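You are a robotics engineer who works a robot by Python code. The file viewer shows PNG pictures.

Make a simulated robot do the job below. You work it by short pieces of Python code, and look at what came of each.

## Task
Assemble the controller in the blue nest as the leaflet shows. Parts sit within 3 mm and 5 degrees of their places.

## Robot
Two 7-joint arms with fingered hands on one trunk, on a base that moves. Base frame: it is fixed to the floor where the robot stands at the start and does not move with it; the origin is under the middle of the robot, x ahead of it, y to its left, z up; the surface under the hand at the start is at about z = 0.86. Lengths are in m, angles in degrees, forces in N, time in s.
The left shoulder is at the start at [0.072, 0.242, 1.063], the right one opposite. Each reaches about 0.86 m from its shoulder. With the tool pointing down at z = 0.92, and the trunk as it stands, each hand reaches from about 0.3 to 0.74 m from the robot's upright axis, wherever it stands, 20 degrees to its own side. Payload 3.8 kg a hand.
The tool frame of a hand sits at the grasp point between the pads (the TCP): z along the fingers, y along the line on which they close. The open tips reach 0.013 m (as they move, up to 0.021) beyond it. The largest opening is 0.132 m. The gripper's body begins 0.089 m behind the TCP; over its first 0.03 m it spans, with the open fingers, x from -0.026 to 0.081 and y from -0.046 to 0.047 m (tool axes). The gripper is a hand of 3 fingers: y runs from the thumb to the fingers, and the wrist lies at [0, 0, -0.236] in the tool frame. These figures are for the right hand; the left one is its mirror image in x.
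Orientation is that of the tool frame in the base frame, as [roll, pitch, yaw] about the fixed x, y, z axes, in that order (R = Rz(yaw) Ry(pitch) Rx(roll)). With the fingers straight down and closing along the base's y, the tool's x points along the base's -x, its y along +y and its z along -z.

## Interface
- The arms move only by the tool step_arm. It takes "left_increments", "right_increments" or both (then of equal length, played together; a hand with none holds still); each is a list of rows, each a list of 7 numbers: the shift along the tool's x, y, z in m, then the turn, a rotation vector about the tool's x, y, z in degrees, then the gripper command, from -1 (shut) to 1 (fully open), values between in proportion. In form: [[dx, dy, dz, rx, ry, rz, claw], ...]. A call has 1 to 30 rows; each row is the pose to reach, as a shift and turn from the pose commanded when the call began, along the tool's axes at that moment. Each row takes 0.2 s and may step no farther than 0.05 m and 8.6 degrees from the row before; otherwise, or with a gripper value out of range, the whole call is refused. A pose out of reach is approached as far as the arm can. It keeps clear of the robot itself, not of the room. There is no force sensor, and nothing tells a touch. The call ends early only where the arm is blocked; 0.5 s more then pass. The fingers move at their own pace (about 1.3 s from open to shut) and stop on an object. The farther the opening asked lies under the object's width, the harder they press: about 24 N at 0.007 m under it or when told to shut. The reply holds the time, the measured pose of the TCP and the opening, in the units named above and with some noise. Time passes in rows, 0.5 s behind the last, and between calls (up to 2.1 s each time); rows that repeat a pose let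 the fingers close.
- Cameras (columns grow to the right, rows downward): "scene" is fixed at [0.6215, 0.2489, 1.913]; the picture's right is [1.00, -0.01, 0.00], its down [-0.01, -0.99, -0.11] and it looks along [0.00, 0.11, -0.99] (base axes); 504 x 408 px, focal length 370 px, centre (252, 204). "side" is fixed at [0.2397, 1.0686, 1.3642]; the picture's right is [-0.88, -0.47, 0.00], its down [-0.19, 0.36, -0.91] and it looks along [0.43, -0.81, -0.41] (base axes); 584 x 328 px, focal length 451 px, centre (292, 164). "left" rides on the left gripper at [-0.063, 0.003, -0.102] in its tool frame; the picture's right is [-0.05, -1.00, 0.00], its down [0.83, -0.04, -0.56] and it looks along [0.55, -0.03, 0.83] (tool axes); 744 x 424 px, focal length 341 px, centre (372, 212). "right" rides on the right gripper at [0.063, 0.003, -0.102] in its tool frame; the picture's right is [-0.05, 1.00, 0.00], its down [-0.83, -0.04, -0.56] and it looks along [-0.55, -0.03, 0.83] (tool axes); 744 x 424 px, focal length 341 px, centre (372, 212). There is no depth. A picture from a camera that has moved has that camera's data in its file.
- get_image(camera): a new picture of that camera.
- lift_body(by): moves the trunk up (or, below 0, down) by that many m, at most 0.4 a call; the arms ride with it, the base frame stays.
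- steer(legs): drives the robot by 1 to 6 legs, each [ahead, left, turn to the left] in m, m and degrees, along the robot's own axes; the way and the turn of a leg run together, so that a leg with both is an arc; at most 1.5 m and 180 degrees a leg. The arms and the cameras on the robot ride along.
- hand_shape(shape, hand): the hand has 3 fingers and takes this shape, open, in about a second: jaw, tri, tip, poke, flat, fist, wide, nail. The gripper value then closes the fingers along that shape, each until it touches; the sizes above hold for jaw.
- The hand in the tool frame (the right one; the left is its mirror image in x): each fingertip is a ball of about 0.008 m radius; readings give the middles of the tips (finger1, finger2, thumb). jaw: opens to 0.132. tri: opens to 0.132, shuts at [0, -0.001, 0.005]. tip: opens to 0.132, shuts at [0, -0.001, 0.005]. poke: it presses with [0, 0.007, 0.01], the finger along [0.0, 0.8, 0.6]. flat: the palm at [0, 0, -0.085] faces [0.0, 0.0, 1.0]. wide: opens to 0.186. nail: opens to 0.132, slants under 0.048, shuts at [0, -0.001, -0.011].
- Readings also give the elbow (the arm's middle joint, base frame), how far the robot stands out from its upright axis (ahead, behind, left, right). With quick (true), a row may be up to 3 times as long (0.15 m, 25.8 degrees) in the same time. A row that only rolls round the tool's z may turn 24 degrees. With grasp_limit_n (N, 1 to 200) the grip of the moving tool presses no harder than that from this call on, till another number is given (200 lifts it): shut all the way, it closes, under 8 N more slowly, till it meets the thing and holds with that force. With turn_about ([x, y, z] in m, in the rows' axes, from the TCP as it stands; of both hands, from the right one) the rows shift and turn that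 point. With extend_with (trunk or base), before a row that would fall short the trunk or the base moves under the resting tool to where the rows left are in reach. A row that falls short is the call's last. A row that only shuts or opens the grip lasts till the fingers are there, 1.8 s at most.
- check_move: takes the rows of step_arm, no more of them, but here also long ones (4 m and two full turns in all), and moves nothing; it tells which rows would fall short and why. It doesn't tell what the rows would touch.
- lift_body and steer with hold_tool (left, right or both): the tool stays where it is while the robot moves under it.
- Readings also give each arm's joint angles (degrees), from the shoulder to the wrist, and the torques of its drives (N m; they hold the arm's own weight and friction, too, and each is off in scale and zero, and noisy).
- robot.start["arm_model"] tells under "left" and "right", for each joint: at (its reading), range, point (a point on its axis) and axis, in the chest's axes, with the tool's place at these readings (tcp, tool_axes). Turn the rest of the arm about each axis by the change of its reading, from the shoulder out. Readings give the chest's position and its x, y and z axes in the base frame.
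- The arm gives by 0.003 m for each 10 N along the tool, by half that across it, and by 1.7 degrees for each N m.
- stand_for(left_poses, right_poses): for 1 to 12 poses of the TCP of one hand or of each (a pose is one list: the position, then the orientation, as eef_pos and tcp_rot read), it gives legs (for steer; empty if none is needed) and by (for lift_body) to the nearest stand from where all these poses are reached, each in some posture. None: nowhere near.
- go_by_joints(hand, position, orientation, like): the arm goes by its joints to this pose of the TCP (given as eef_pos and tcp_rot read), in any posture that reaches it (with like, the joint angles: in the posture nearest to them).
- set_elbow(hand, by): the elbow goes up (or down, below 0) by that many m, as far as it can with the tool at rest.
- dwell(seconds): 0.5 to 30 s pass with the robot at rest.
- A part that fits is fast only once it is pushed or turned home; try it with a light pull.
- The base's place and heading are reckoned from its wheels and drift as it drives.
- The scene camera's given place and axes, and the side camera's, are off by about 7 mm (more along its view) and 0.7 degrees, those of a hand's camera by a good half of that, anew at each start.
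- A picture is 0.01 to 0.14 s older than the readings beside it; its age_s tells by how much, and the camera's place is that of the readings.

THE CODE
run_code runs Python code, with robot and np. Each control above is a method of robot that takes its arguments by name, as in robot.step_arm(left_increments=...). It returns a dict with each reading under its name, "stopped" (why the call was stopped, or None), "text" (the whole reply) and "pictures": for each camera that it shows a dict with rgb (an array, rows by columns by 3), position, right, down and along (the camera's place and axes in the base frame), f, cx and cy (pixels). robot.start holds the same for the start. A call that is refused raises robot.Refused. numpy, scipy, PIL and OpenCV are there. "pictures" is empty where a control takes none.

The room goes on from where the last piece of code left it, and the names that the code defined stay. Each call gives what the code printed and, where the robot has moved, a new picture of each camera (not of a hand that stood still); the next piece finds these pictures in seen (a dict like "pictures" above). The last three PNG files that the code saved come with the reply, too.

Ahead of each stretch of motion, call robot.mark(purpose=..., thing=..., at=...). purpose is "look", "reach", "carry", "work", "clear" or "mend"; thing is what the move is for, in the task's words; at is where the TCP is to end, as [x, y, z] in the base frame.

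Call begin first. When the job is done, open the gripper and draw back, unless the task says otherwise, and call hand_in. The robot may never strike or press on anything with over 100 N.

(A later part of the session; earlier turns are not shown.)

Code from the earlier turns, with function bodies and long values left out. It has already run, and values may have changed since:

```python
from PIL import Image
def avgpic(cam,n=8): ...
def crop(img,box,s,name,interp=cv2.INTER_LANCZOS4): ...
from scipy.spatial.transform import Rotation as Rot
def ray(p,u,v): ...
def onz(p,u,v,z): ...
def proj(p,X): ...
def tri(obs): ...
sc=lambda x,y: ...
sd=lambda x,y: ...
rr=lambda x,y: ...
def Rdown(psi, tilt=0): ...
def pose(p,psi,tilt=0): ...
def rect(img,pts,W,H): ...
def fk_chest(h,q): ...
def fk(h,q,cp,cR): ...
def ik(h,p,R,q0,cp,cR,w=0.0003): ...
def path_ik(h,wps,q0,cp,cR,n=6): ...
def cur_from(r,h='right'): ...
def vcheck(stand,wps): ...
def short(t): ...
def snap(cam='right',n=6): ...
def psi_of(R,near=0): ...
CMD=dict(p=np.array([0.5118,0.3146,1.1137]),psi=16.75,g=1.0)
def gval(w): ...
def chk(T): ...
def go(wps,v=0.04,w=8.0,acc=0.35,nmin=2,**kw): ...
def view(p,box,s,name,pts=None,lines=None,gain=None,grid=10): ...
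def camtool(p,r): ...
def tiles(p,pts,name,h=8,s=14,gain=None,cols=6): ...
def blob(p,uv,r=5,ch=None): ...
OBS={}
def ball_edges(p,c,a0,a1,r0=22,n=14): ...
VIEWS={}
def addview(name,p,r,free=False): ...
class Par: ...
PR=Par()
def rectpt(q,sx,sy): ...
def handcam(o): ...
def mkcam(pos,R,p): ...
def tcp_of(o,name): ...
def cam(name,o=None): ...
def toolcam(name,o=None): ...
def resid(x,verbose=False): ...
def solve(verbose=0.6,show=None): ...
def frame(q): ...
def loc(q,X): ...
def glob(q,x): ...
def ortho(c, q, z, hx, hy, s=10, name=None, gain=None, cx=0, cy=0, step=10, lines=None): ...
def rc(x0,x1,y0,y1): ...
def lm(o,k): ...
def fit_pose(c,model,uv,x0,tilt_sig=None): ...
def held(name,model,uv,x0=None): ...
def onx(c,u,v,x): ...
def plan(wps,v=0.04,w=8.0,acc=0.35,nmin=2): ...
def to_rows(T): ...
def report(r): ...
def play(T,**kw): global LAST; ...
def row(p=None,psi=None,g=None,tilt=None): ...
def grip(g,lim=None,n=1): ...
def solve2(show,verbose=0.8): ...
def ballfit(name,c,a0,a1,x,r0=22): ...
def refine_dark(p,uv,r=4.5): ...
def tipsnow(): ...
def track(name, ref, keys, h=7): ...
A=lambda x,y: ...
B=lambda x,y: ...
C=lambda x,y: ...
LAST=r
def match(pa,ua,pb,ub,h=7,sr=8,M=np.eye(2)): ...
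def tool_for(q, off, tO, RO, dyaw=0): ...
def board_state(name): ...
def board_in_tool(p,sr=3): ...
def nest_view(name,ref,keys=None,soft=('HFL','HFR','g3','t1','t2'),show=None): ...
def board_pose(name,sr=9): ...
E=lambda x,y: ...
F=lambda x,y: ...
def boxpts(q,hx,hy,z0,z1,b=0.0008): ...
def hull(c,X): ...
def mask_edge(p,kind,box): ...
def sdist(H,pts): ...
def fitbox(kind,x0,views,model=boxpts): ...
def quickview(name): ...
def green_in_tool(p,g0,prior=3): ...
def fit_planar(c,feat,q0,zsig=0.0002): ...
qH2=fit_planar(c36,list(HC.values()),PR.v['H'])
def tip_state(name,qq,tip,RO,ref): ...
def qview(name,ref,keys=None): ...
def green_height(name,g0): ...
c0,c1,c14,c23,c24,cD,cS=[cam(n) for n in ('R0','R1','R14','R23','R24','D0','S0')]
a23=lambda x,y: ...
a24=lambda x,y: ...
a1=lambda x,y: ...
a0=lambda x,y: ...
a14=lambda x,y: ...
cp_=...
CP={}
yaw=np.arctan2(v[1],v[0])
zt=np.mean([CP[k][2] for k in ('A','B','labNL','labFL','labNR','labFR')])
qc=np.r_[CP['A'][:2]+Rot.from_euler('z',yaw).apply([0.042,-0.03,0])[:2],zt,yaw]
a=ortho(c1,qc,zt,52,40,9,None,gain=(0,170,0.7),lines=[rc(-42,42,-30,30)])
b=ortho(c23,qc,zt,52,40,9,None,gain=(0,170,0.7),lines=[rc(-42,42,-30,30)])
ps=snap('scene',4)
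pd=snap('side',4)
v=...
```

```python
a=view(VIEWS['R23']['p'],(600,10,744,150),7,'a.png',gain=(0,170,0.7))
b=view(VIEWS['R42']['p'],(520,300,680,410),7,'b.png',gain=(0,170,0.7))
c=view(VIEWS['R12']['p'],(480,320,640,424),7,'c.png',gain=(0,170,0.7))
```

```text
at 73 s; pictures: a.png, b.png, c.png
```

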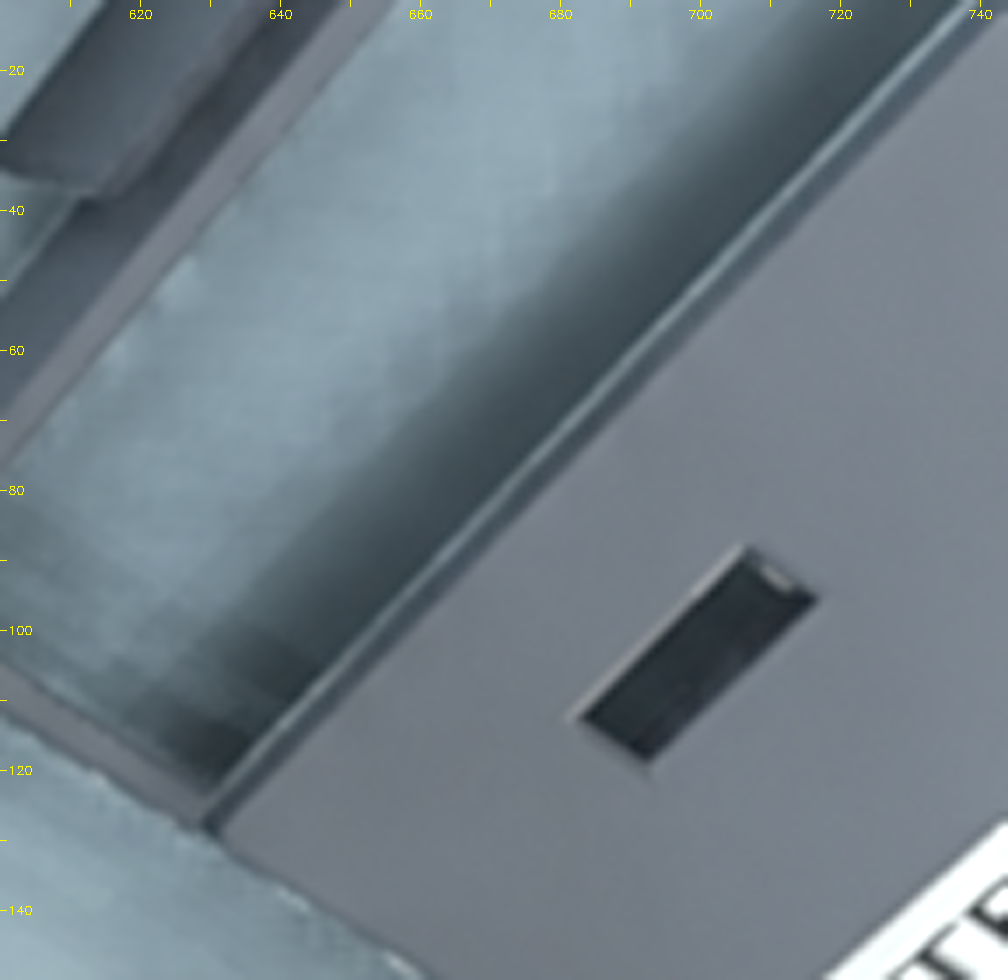

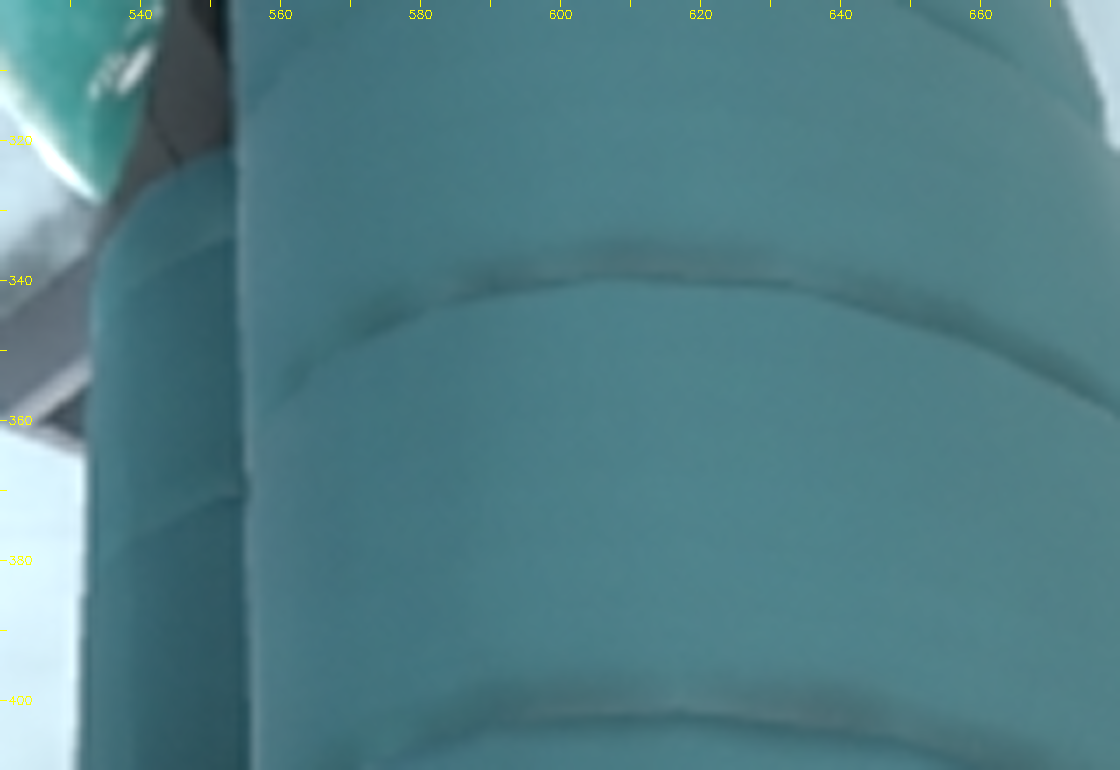

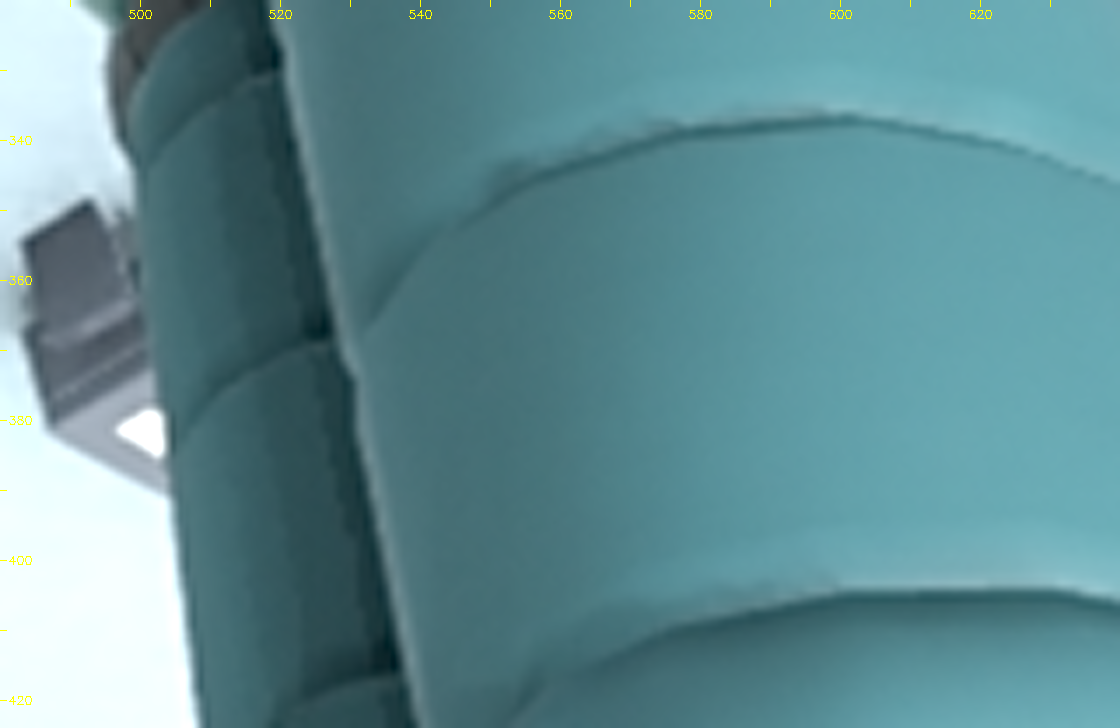

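```python
print({n:list(OBS[n]) for n in ['R36','R40','R41'] if n in OBS})
ks=[k for k in OBS['R36'] if k[0] in 'ng' and not k.startswith('g_')]
OBS['R42']=track('R42','R36',ks); quickview('R42')
c=cam('R42')
rect=lambda hx,hy,cx=0,cy=0:[(cx+hx,cy+hy),(cx+hx,cy-hy),(cx-hx,cy-hy),(cx-hx,cy+hy),(cx+hx,cy+hy)]
ortho(c,qH2,0.8855,52,40,11,'a.png',lines=[rect(42.15,29.95)])
view(VIEWS['R42']['p'],(0,0,744,424),2,'b.png')
print(qH2)
```

```text
{'R36': ['n4', 'n1', 'g1', 'g2', 'g4', 't1', 't2', 'sb0', 'sb1', 'sb2', 'sb3'], 'R40': ['n4', 'g1', 'g2', 'g4', 't1', 't2', 'sb0', 'sb1', 'sb3'], 'R41': ['n4', 'g1', 'g2', 't1', 't2']}
lost n4 0.76
lost g4 0.85
R42 d [-1.02 -0.13 -0.26  0.2   0.53 -1.65] res px {'g1': [0.6, -0.4]} n 3
[ 0.5735  0.4261  0.8854 -0.058 ]
at 73 s; pictures: a.png, b.png
```

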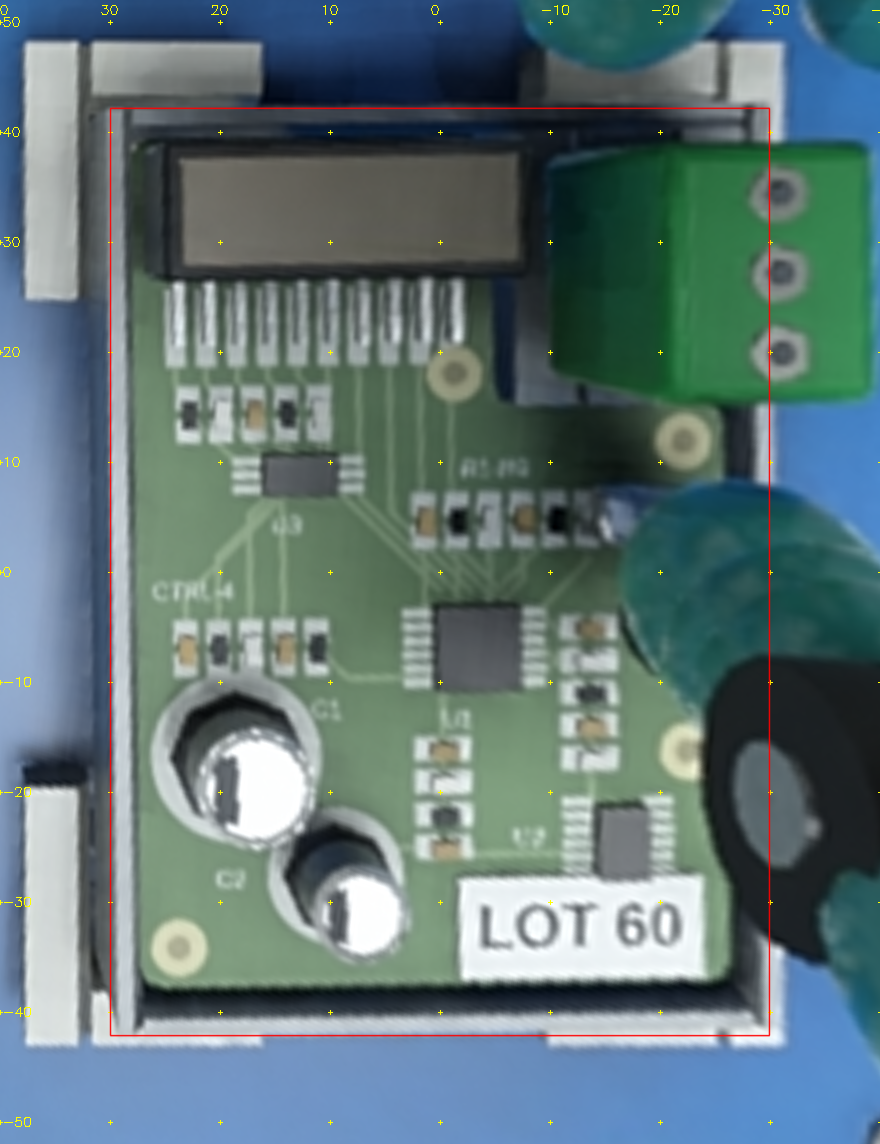

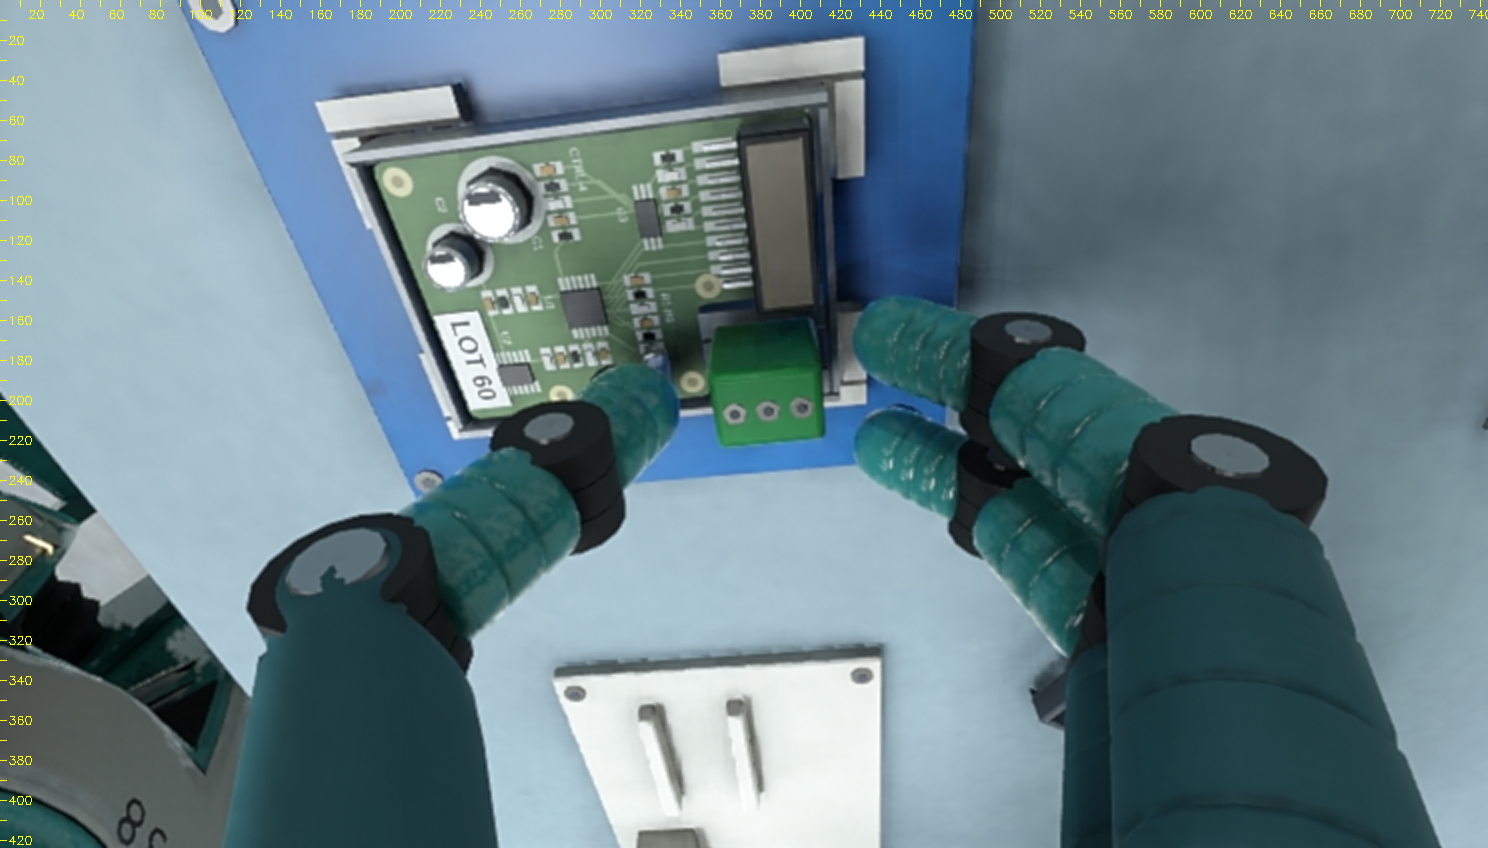

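```python
psC=np.degrees(qc[3])-180
robot.mark(purpose='reach',thing='dark cover',at=[0.7188,0.2548,0.881])
p0=CMD['p'].copy()
r=go([(p0+[0,0,0.02],CMD['psi'],CMD['g']),(p0+[0.004,-0.005,0.04],CMD['psi']+3,gval(0.04)),(np.array([0.66,0.33,0.955]),-68,gval(0.07)),(np.array([0.715,0.259,0.935]),psC-2,gval(0.082)),(np.array([0.7188,0.2548,0.908]),psC,gval(0.082))],v=0.035)
p=snap('right',6); addview('R43',p,LAST)
c=cam('R43')
ortho(c,qc,0.8805,55,42,10,'a.png',gain=(0,190,0.75),lines=[rect(42,30)])
```

```text
11 rows
t 76.0 stopped None pos [0.7198 0.2548 0.9087] err mm [1.  0.  0.7] psi -38.61 tilt 0.0 rot err [0.12 0.16 0.01] gap 0.0806
   q [126.6, 55.8, -90.2, 88.9, 106.6, -83.5, 23.7] tau [16.13, 2.32, 5.64, -1.49, 0.02, 0.15, 0.08] tips [[0.0118, 0.0487, 0.005], [-0.0122, 0.0492, 0.0064], [0.0, -0.0497, 0.0038]]
R43 cam-vs-tcp mm [-0.03  0.9  -0.38] [-0.07  0.02 -0.  ]
at 76 s; pictures: scene, right, side, a.png
```

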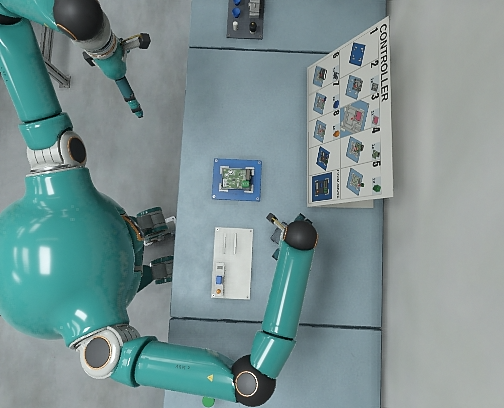

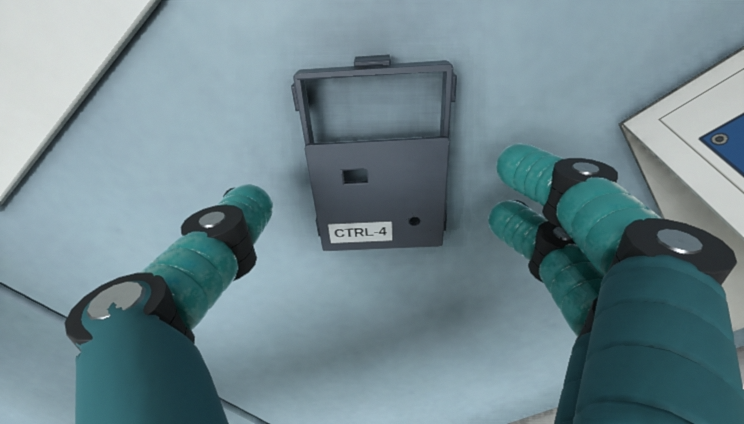

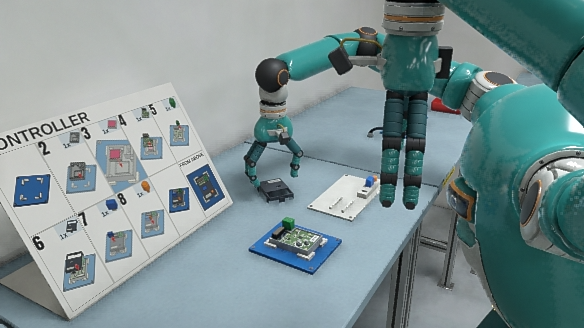

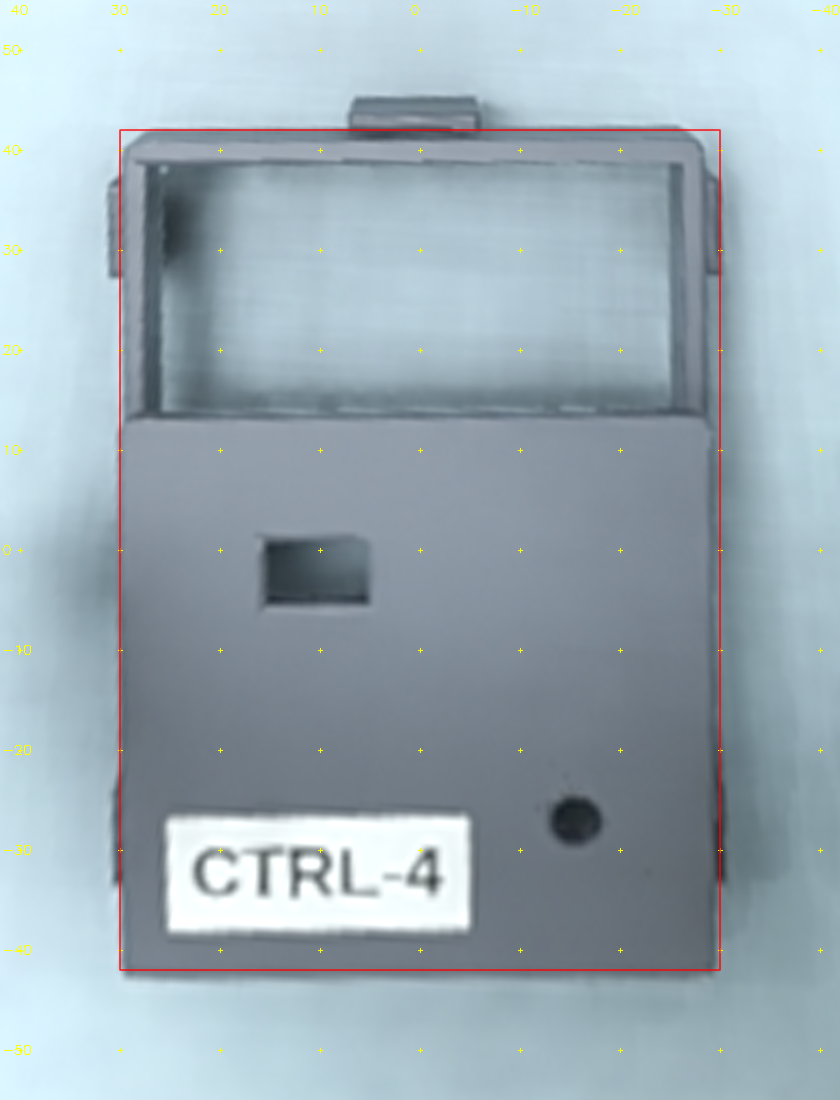

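```python
view(p,(280,45,470,160),6,'a.png',gain=(0,190,0.75))
view(p,(280,150,470,265),6,'b.png',gain=(0,190,0.75))
```

```text
at 76 s; pictures: a.png, b.png
```

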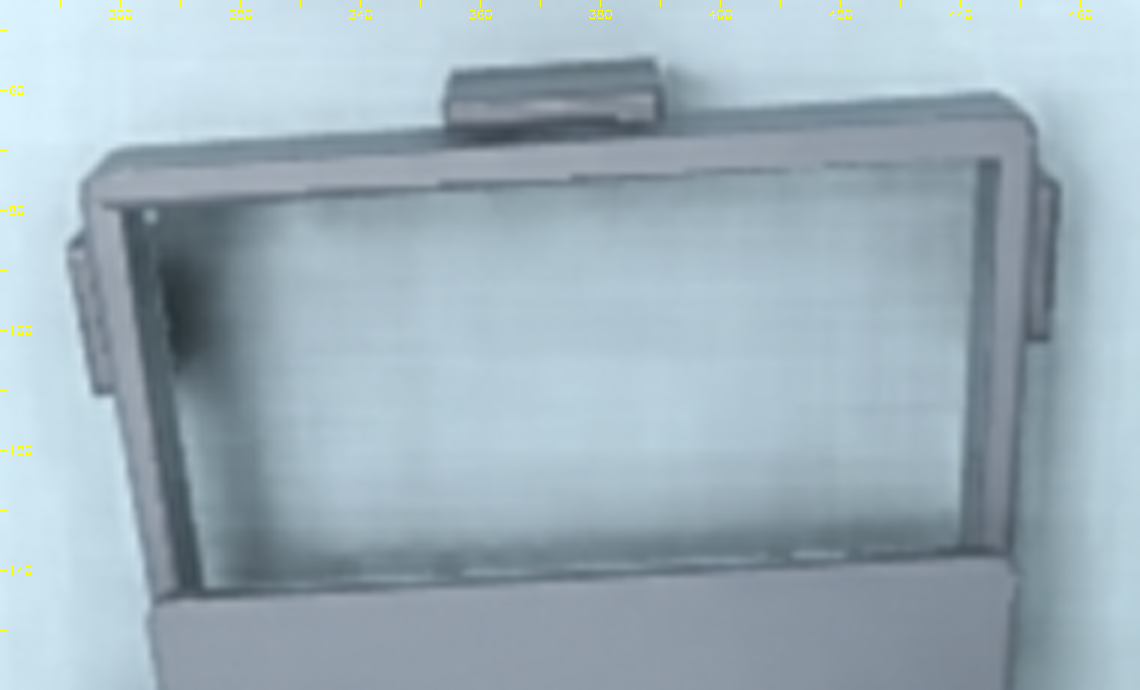

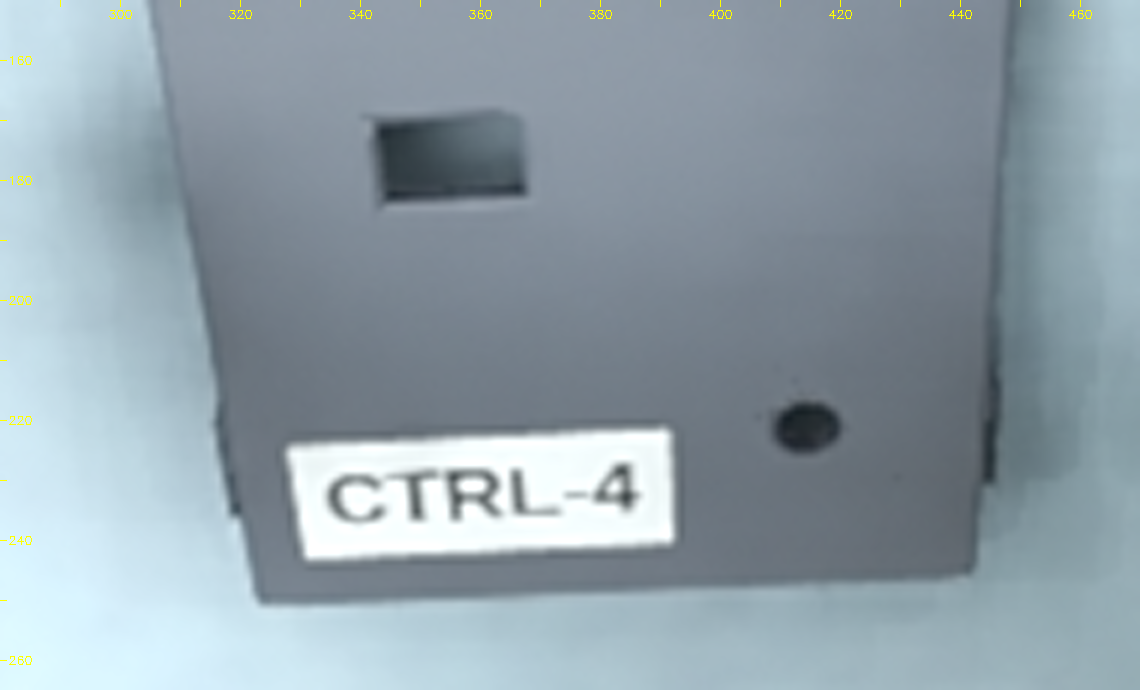

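```python
CV={'R43':dict(pNL=(322.8,250.7),pNR=(442.4,245.9),pFL=(304.8,147.5),pFR=(449.3,140.2),lFL=(327.7,224.3),lFR=(391.7,221.4),lNL=(330.7,243.3),lNR=(392.4,240.4),kh=(414.4,221.2),hNL=(343.2,184.8),hNR=(367.7,183.5),iFL=(300,79.5),iFR=(446.5,71.3))}
c=cam('R43')
for z in (0.8805,0.879):
    print(z,{k:np.round(loc(qc,onz(c,*uv,z-(0.002 if k[0]=='i' else 0)))[:2]*1000,1).tolist() for k,uv in CV['R43'].items()})
P43,_=tcp_of(PR.v,'R43'); print('tcp in cover frame',np.round(loc(qc,P43)*1000,2))
tgt=glob(qc,[0,0.0003,0])+Rdown(psC).apply([0,0.0006,0]); tgt[2]=0.8800
tgt[:2]-=0.5*(P43-CMD['p'])[:2]
print(tgt)
r=go([(tgt,psC,gval(0.074))],v=0.012)
p=snap('right',6); addview('R44',p,LAST)
c=cam('R44')
ortho(c,qc,0.8805,55,42,10,'a.png',gain=(0,190,0.75),lines=[rect(42,30)])
```

```text
0.8805 {'pNL': [-42.6, 29.8], 'pNR': [-42.5, -29.5], 'pFL': [12.1, 29.9], 'pFR': [12.2, -29.1], 'lFL': [-26.7, 25.3], 'lFR': [-26.6, -4.9], 'lNL': [-38.2, 25.3], 'lNR': [-37.9, -5.0], 'kh': [-27.0, -15.5], 'hNL': [-6.0, 15.9], 'hNR': [-5.9, 5.1], 'iFL': [38.3, 27.9], 'iFR': [38.3, -26.6]}
0.879 {'pNL': [-43.9, 30.1], 'pNR': [-43.8, -29.8], 'pFL': [11.5, 30.3], 'pFR': [11.6, -29.4], 'lFL': [-27.8, 25.6], 'lFR': [-27.6, -4.9], 'lNL': [-39.3, 25.6], 'lNR': [-39.1, -5.0], 'kh': [-28.1, -15.7], 'hNL': [-6.8, 16.1], 'hNR': [-6.7, 5.2], 'iFL': [38.0, 28.2], 'iFR': [38.0, -26.9]}
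tcp in cover frame [-0.52 -1.01 28.  ]
[0.7184 0.2548 0.88  ]
5 rows
t 77.5 stopped None pos [0.7195 0.2537 0.8824] err mm [ 1.1 -1.1  2.4] psi -38.61 tilt 0.0 rot err [-0.03  0.28 -0.09] gap 0.0736
   q [124.0, 55.5, -90.7, 89.9, 104.5, -81.1, 24.6] tau [16.7, 2.92, 5.79, -1.27, 0.09, 0.13, 0.02] tips [[0.0119, 0.0438, 0.0055], [-0.0119, 0.044, 0.0052], [0.0, -0.0464, 0.0046]]
R44 cam-vs-tcp mm [0.07 0.51 0.11] [ 0.09 -0.1  -0.01]
at 77 s; pictures: scene, right, side, a.png
```

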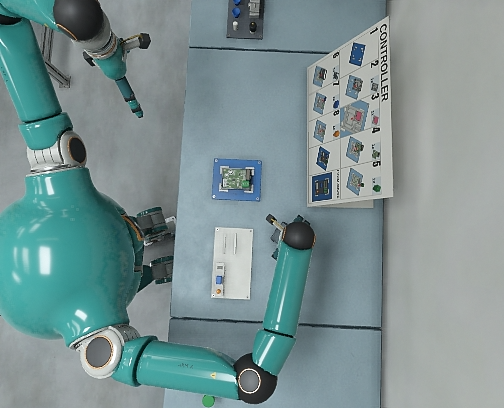

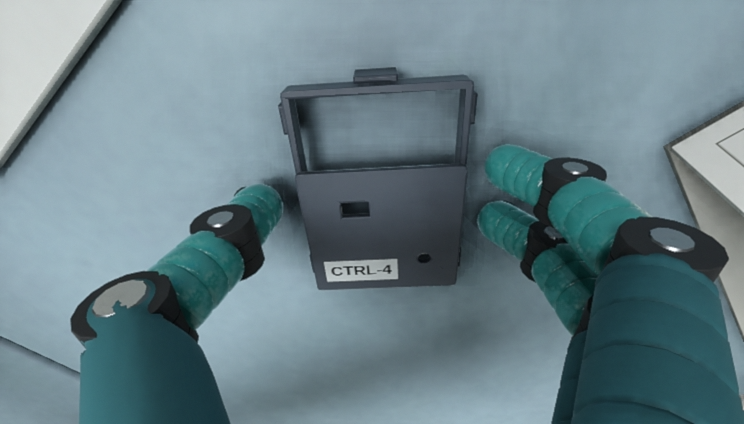

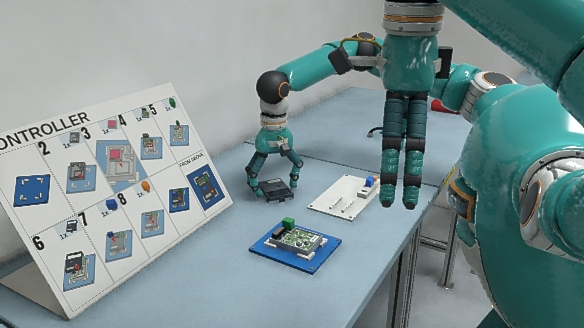

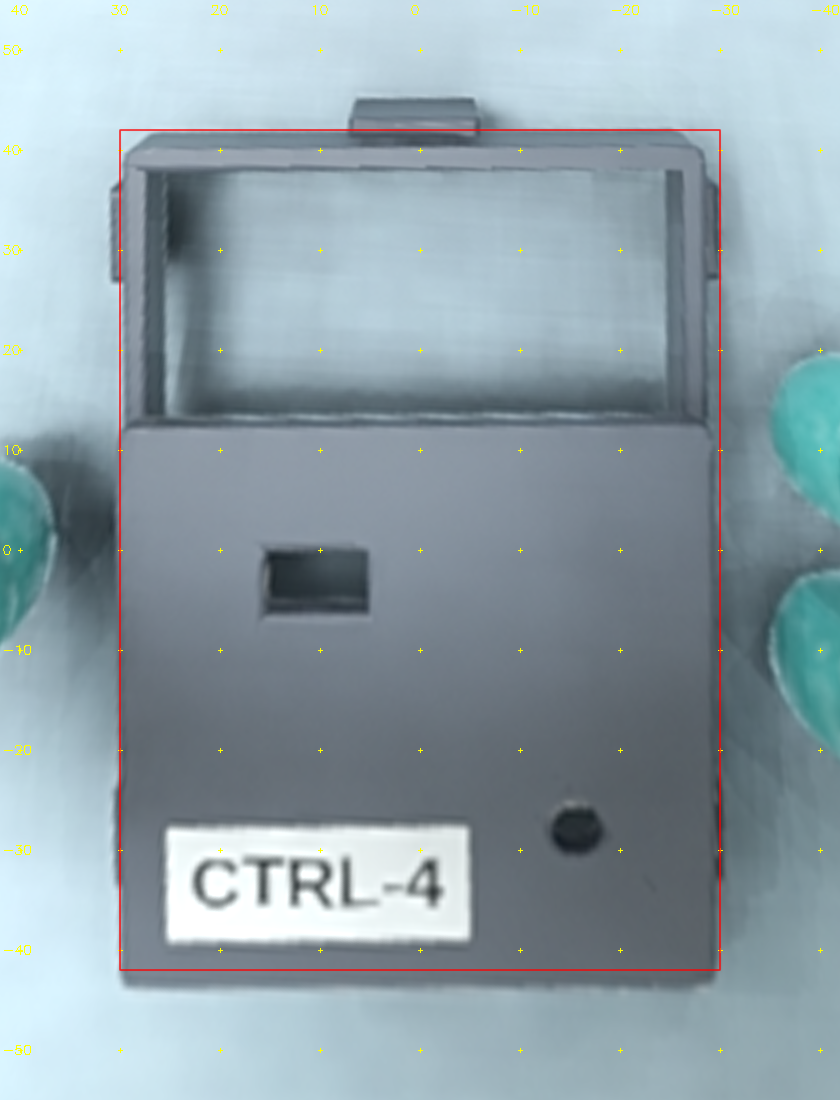

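```python
view(p,(265,55,490,190),5,'a.png',gain=(0,190,0.75))
view(p,(280,180,475,300),6,'b.png',gain=(0,190,0.75))
```

```text
at 77 s; pictures: a.png, b.png
```

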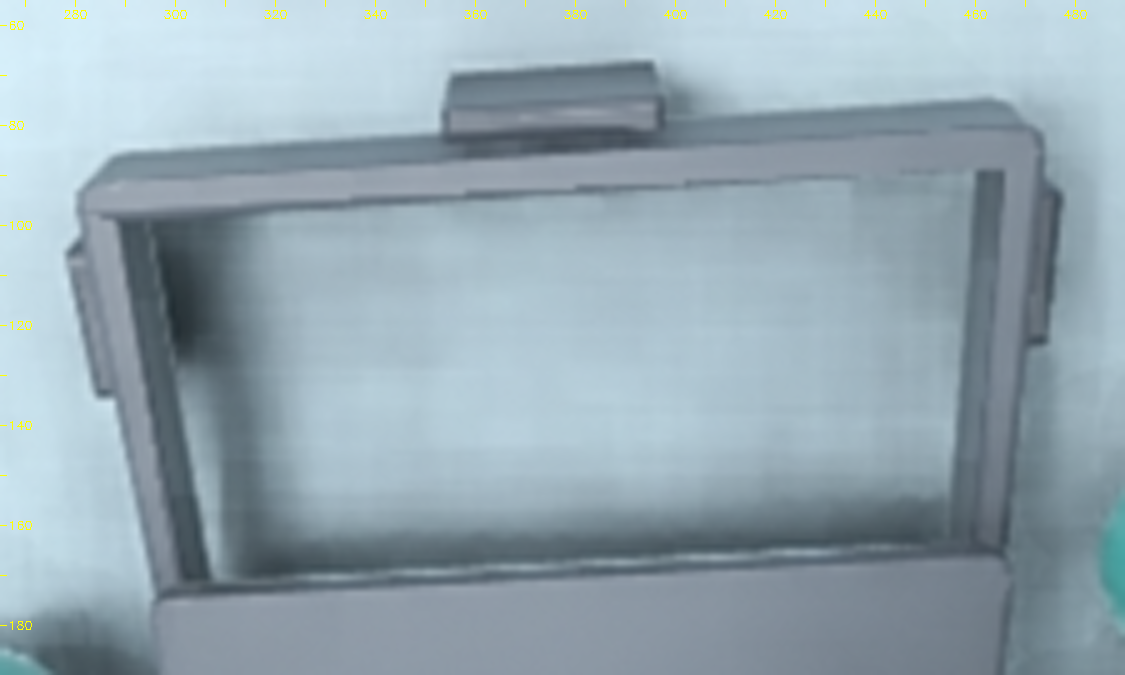

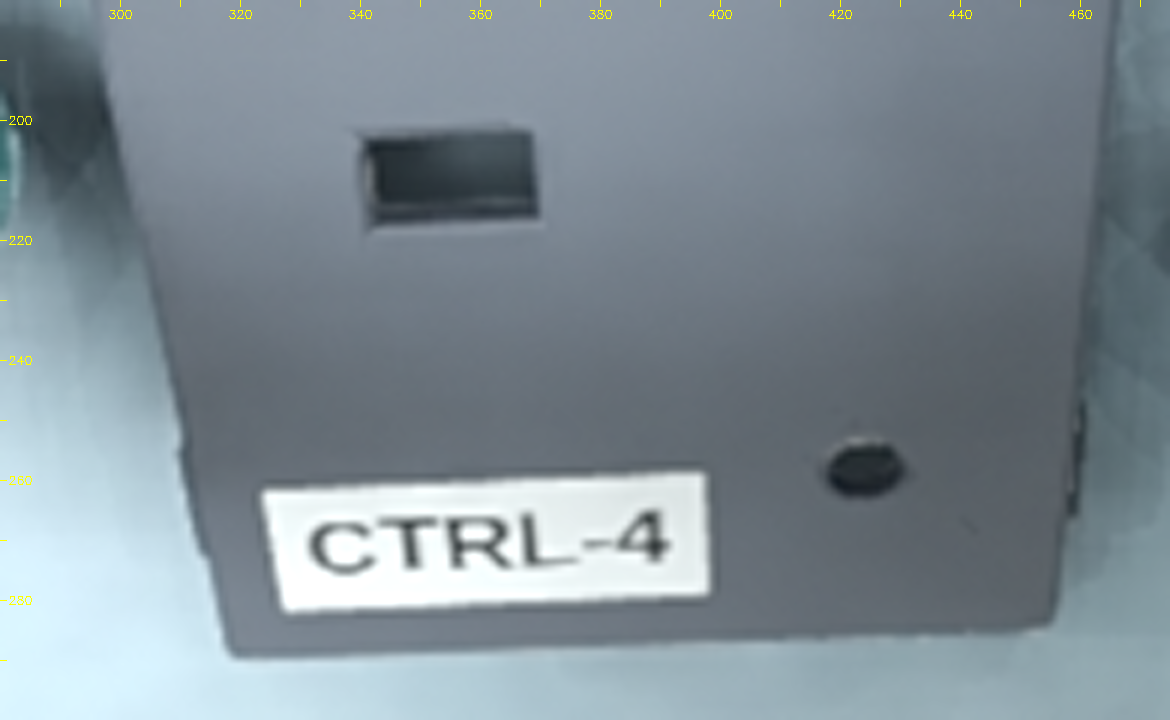

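```python
CV['R44']=dict(pNL=(318.2,289.8),pNR=(455.7,284.5),pFL=(295.6,175.3),pFR=(467,166.3),lFL=(323.6,261.9),lFR=(397.4,258.6),lNL=(327,282.2),lNR=(398.3,279),kh=(424.2,258),hNL=(341.3,218.7),hNR=(370.3,217),iFL=(288.8,98.5),iFR=(465.8,88.8))
c3,c4=cam('R43'),cam('R44')
for k in CV['R43']:
    X,e=tri([(c3,*CV['R43'][k]),(c4,*CV['R44'][k])]); print(k,np.round(loc(qc,X)*1000,1),e)
for n in ('R43','R44'):
    c=cam(n); print(n,tcp_of(PR.v,n)[0])
    for z in (0.8805,0.8795,0.8785):
        Q={k:loc(qc,onz(c,*uv,z))*1000 for k,uv in CV[n].items()}
        print(z,'wN %.2f wF %.2f label %.2f x %.2f  pN x %.2f'%(Q['pNL'][1]-Q['pNR'][1],Q['pFL'][1]-Q['pFR'][1],(Q['lFL'][1]-Q['lFR'][1]+Q['lNL'][1]-Q['lNR'][1])/2,(Q['lFL'][0]-Q['lNL'][0]+Q['lFR'][0]-Q['lNR'][0])/2,Q['pNL'][0]))
```

```text
pNL [-38.7  28.6   4.8] [array([0.2, 0. ]), array([-0.2, -0. ])]
pNR [-39.4 -28.6   3.8] [array([-0.2,  0.1]), array([ 0.2, -0.1])]
pFL [12.2 29.8  0.2] [array([0.2, 0.1]), array([-0.2, -0.1])]
pFR [ 11.7 -29.4  -1.3] [array([ 0.1, -0. ]), array([-0.1,  0. ])]
lFL [-22.6  24.    5.9] [array([0.3, 0. ]), array([-0.3, -0. ])]
lFR [-22.8  -4.7   5.4] [array([-0.2,  0. ]), array([ 0.2, -0. ])]
lNL [-33.7  24.1   5.7] [array([0.1, 0. ]), array([-0.1, -0. ])]
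lNR [-33.7  -4.8   5.3] [array([-0.,  0.]), array([ 0., -0.])]
kh [-23.9 -15.    4.4] [array([-0.,  0.]), array([ 0., -0.])]
hNL [-2.6 15.   6.3] [array([0.2, 0. ]), array([-0.3, -0. ])]
hNR [-2.8  4.8  5.7] [array([ 0.2, -0. ]), array([-0.3,  0. ])]
iFL [39.6 26.   5.4] [array([0.7, 0.5]), array([-0.9, -0.6])]
iFR [ 39.7 -24.9   6.1] [array([-0.5,  0.6]), array([ 0.7, -0.7])]
R43 [0.7198 0.2552 0.9085]
0.8805 wN 59.29 wF 59.00 label 30.25 x 11.36  pN x -42.64
0.8795 wN 59.74 wF 59.44 label 30.48 x 11.44  pN x -43.46
0.8785 wN 60.19 wF 59.89 label 30.71 x 11.53  pN x -44.27
R44 [0.7195 0.254  0.8825]
0.8805 wN 59.41 wF 58.81 label 30.33 x 11.43  pN x -43.67
0.8795 wN 59.97 wF 59.37 label 30.62 x 11.54  pN x -44.70
0.8785 wN 60.53 wF 59.92 label 30.91 x 11.65  pN x -45.72
at 77 s; pictures: none, as the robot has not moved
```

```python
t2=CMD['p']+[0,0,-0.003]
play(np.array([row(p=CMD['p']+[0,0,-0.002],g=gval(0.071)),row(p=t2,g=gval(0.068)),row(p=t2,g=gval(0.045)),row(p=t2,g=gval(0.045))]),grasp_limit_n=15)
p=snap('right',6); addview('R45',p,LAST)
view(p,(230,55,540,310),4,'a.png',gain=(0,190,0.75))
```

```text
t 79.1 stopped None pos [0.7186 0.255  0.8777] err mm [0.2 0.2 0.7] psi -38.61 tilt 0.0 rot err [ 0.05  0.22 -0.09] gap 0.0549
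   q [123.6, 55.3, -90.8, 90.0, 104.1, -80.7, 24.7] tau [16.39, 3.15, 5.71, -1.34, 0.03, 0.13, 0.02] tips [[0.0118, 0.036, 0.0049], [-0.0118, 0.0363, 0.0052], [-0.0002, -0.0358, 0.0041]]
R45 cam-vs-tcp mm [-0.2   0.18  0.13] [-0.11  0.05 -0.04]
at 79 s; pictures: scene, right, side, a.png
```

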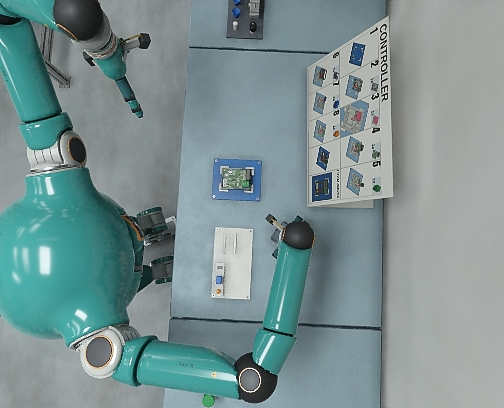

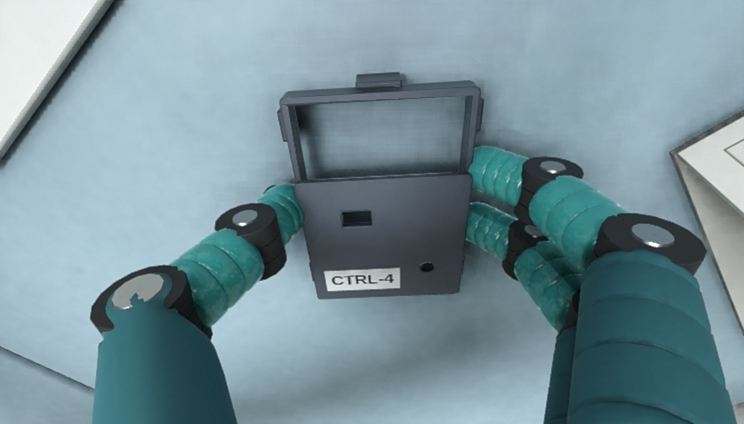

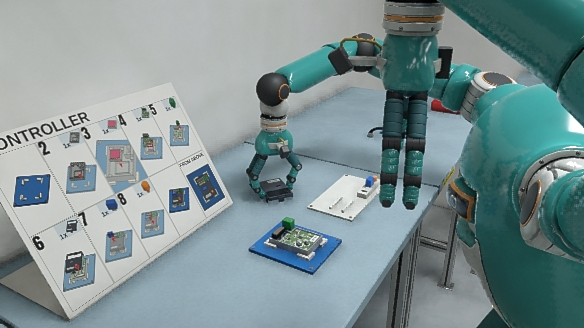

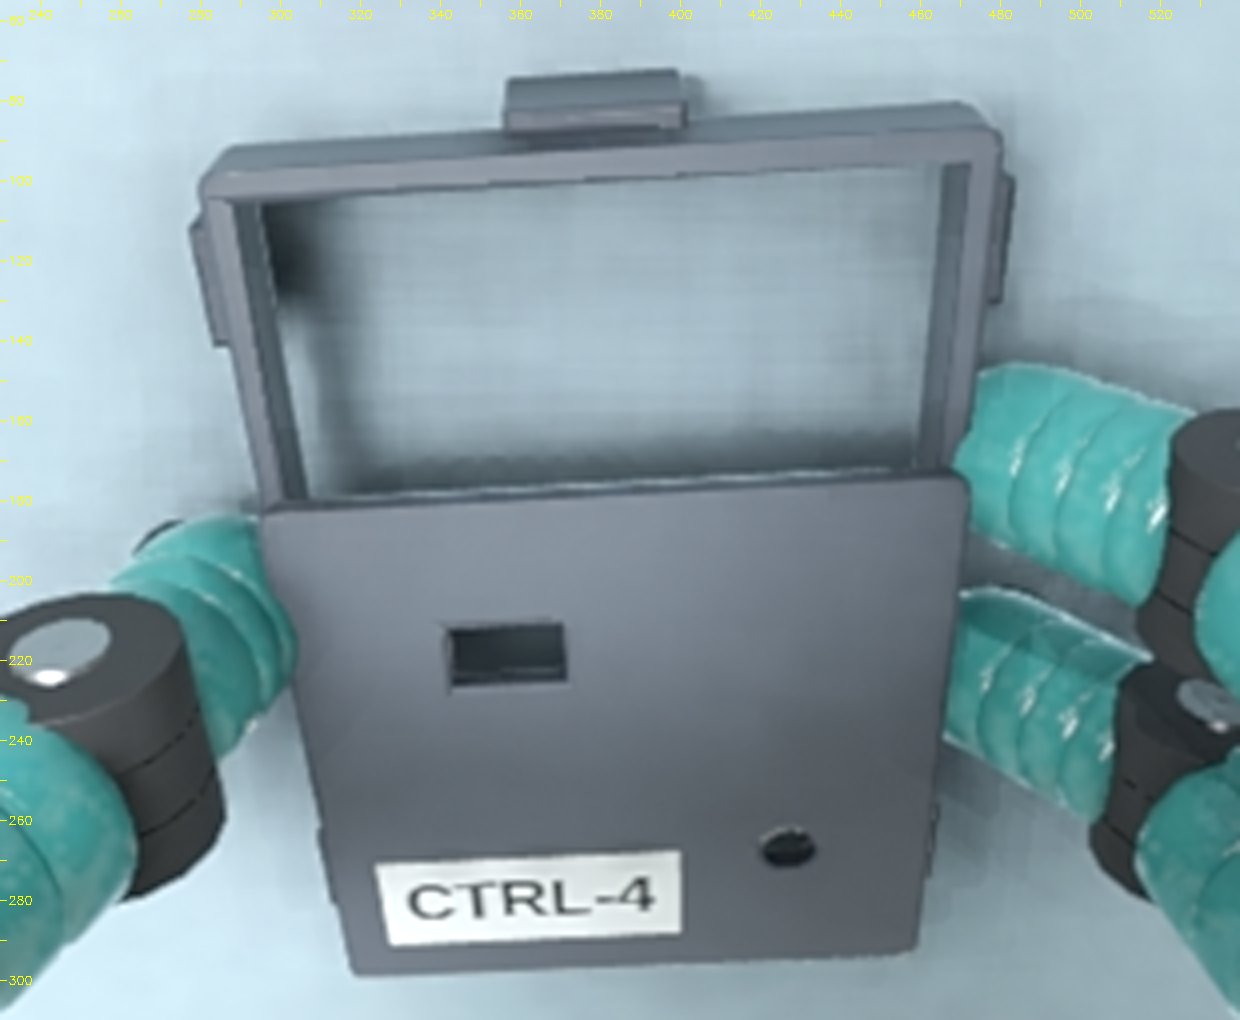

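```python
view(p,(265,60,495,200),5,'a.png',gain=(0,190,0.75))
view(p,(285,190,480,310),6,'b.png',gain=(0,190,0.75))
```

```text
at 79 s; pictures: a.png, b.png
```

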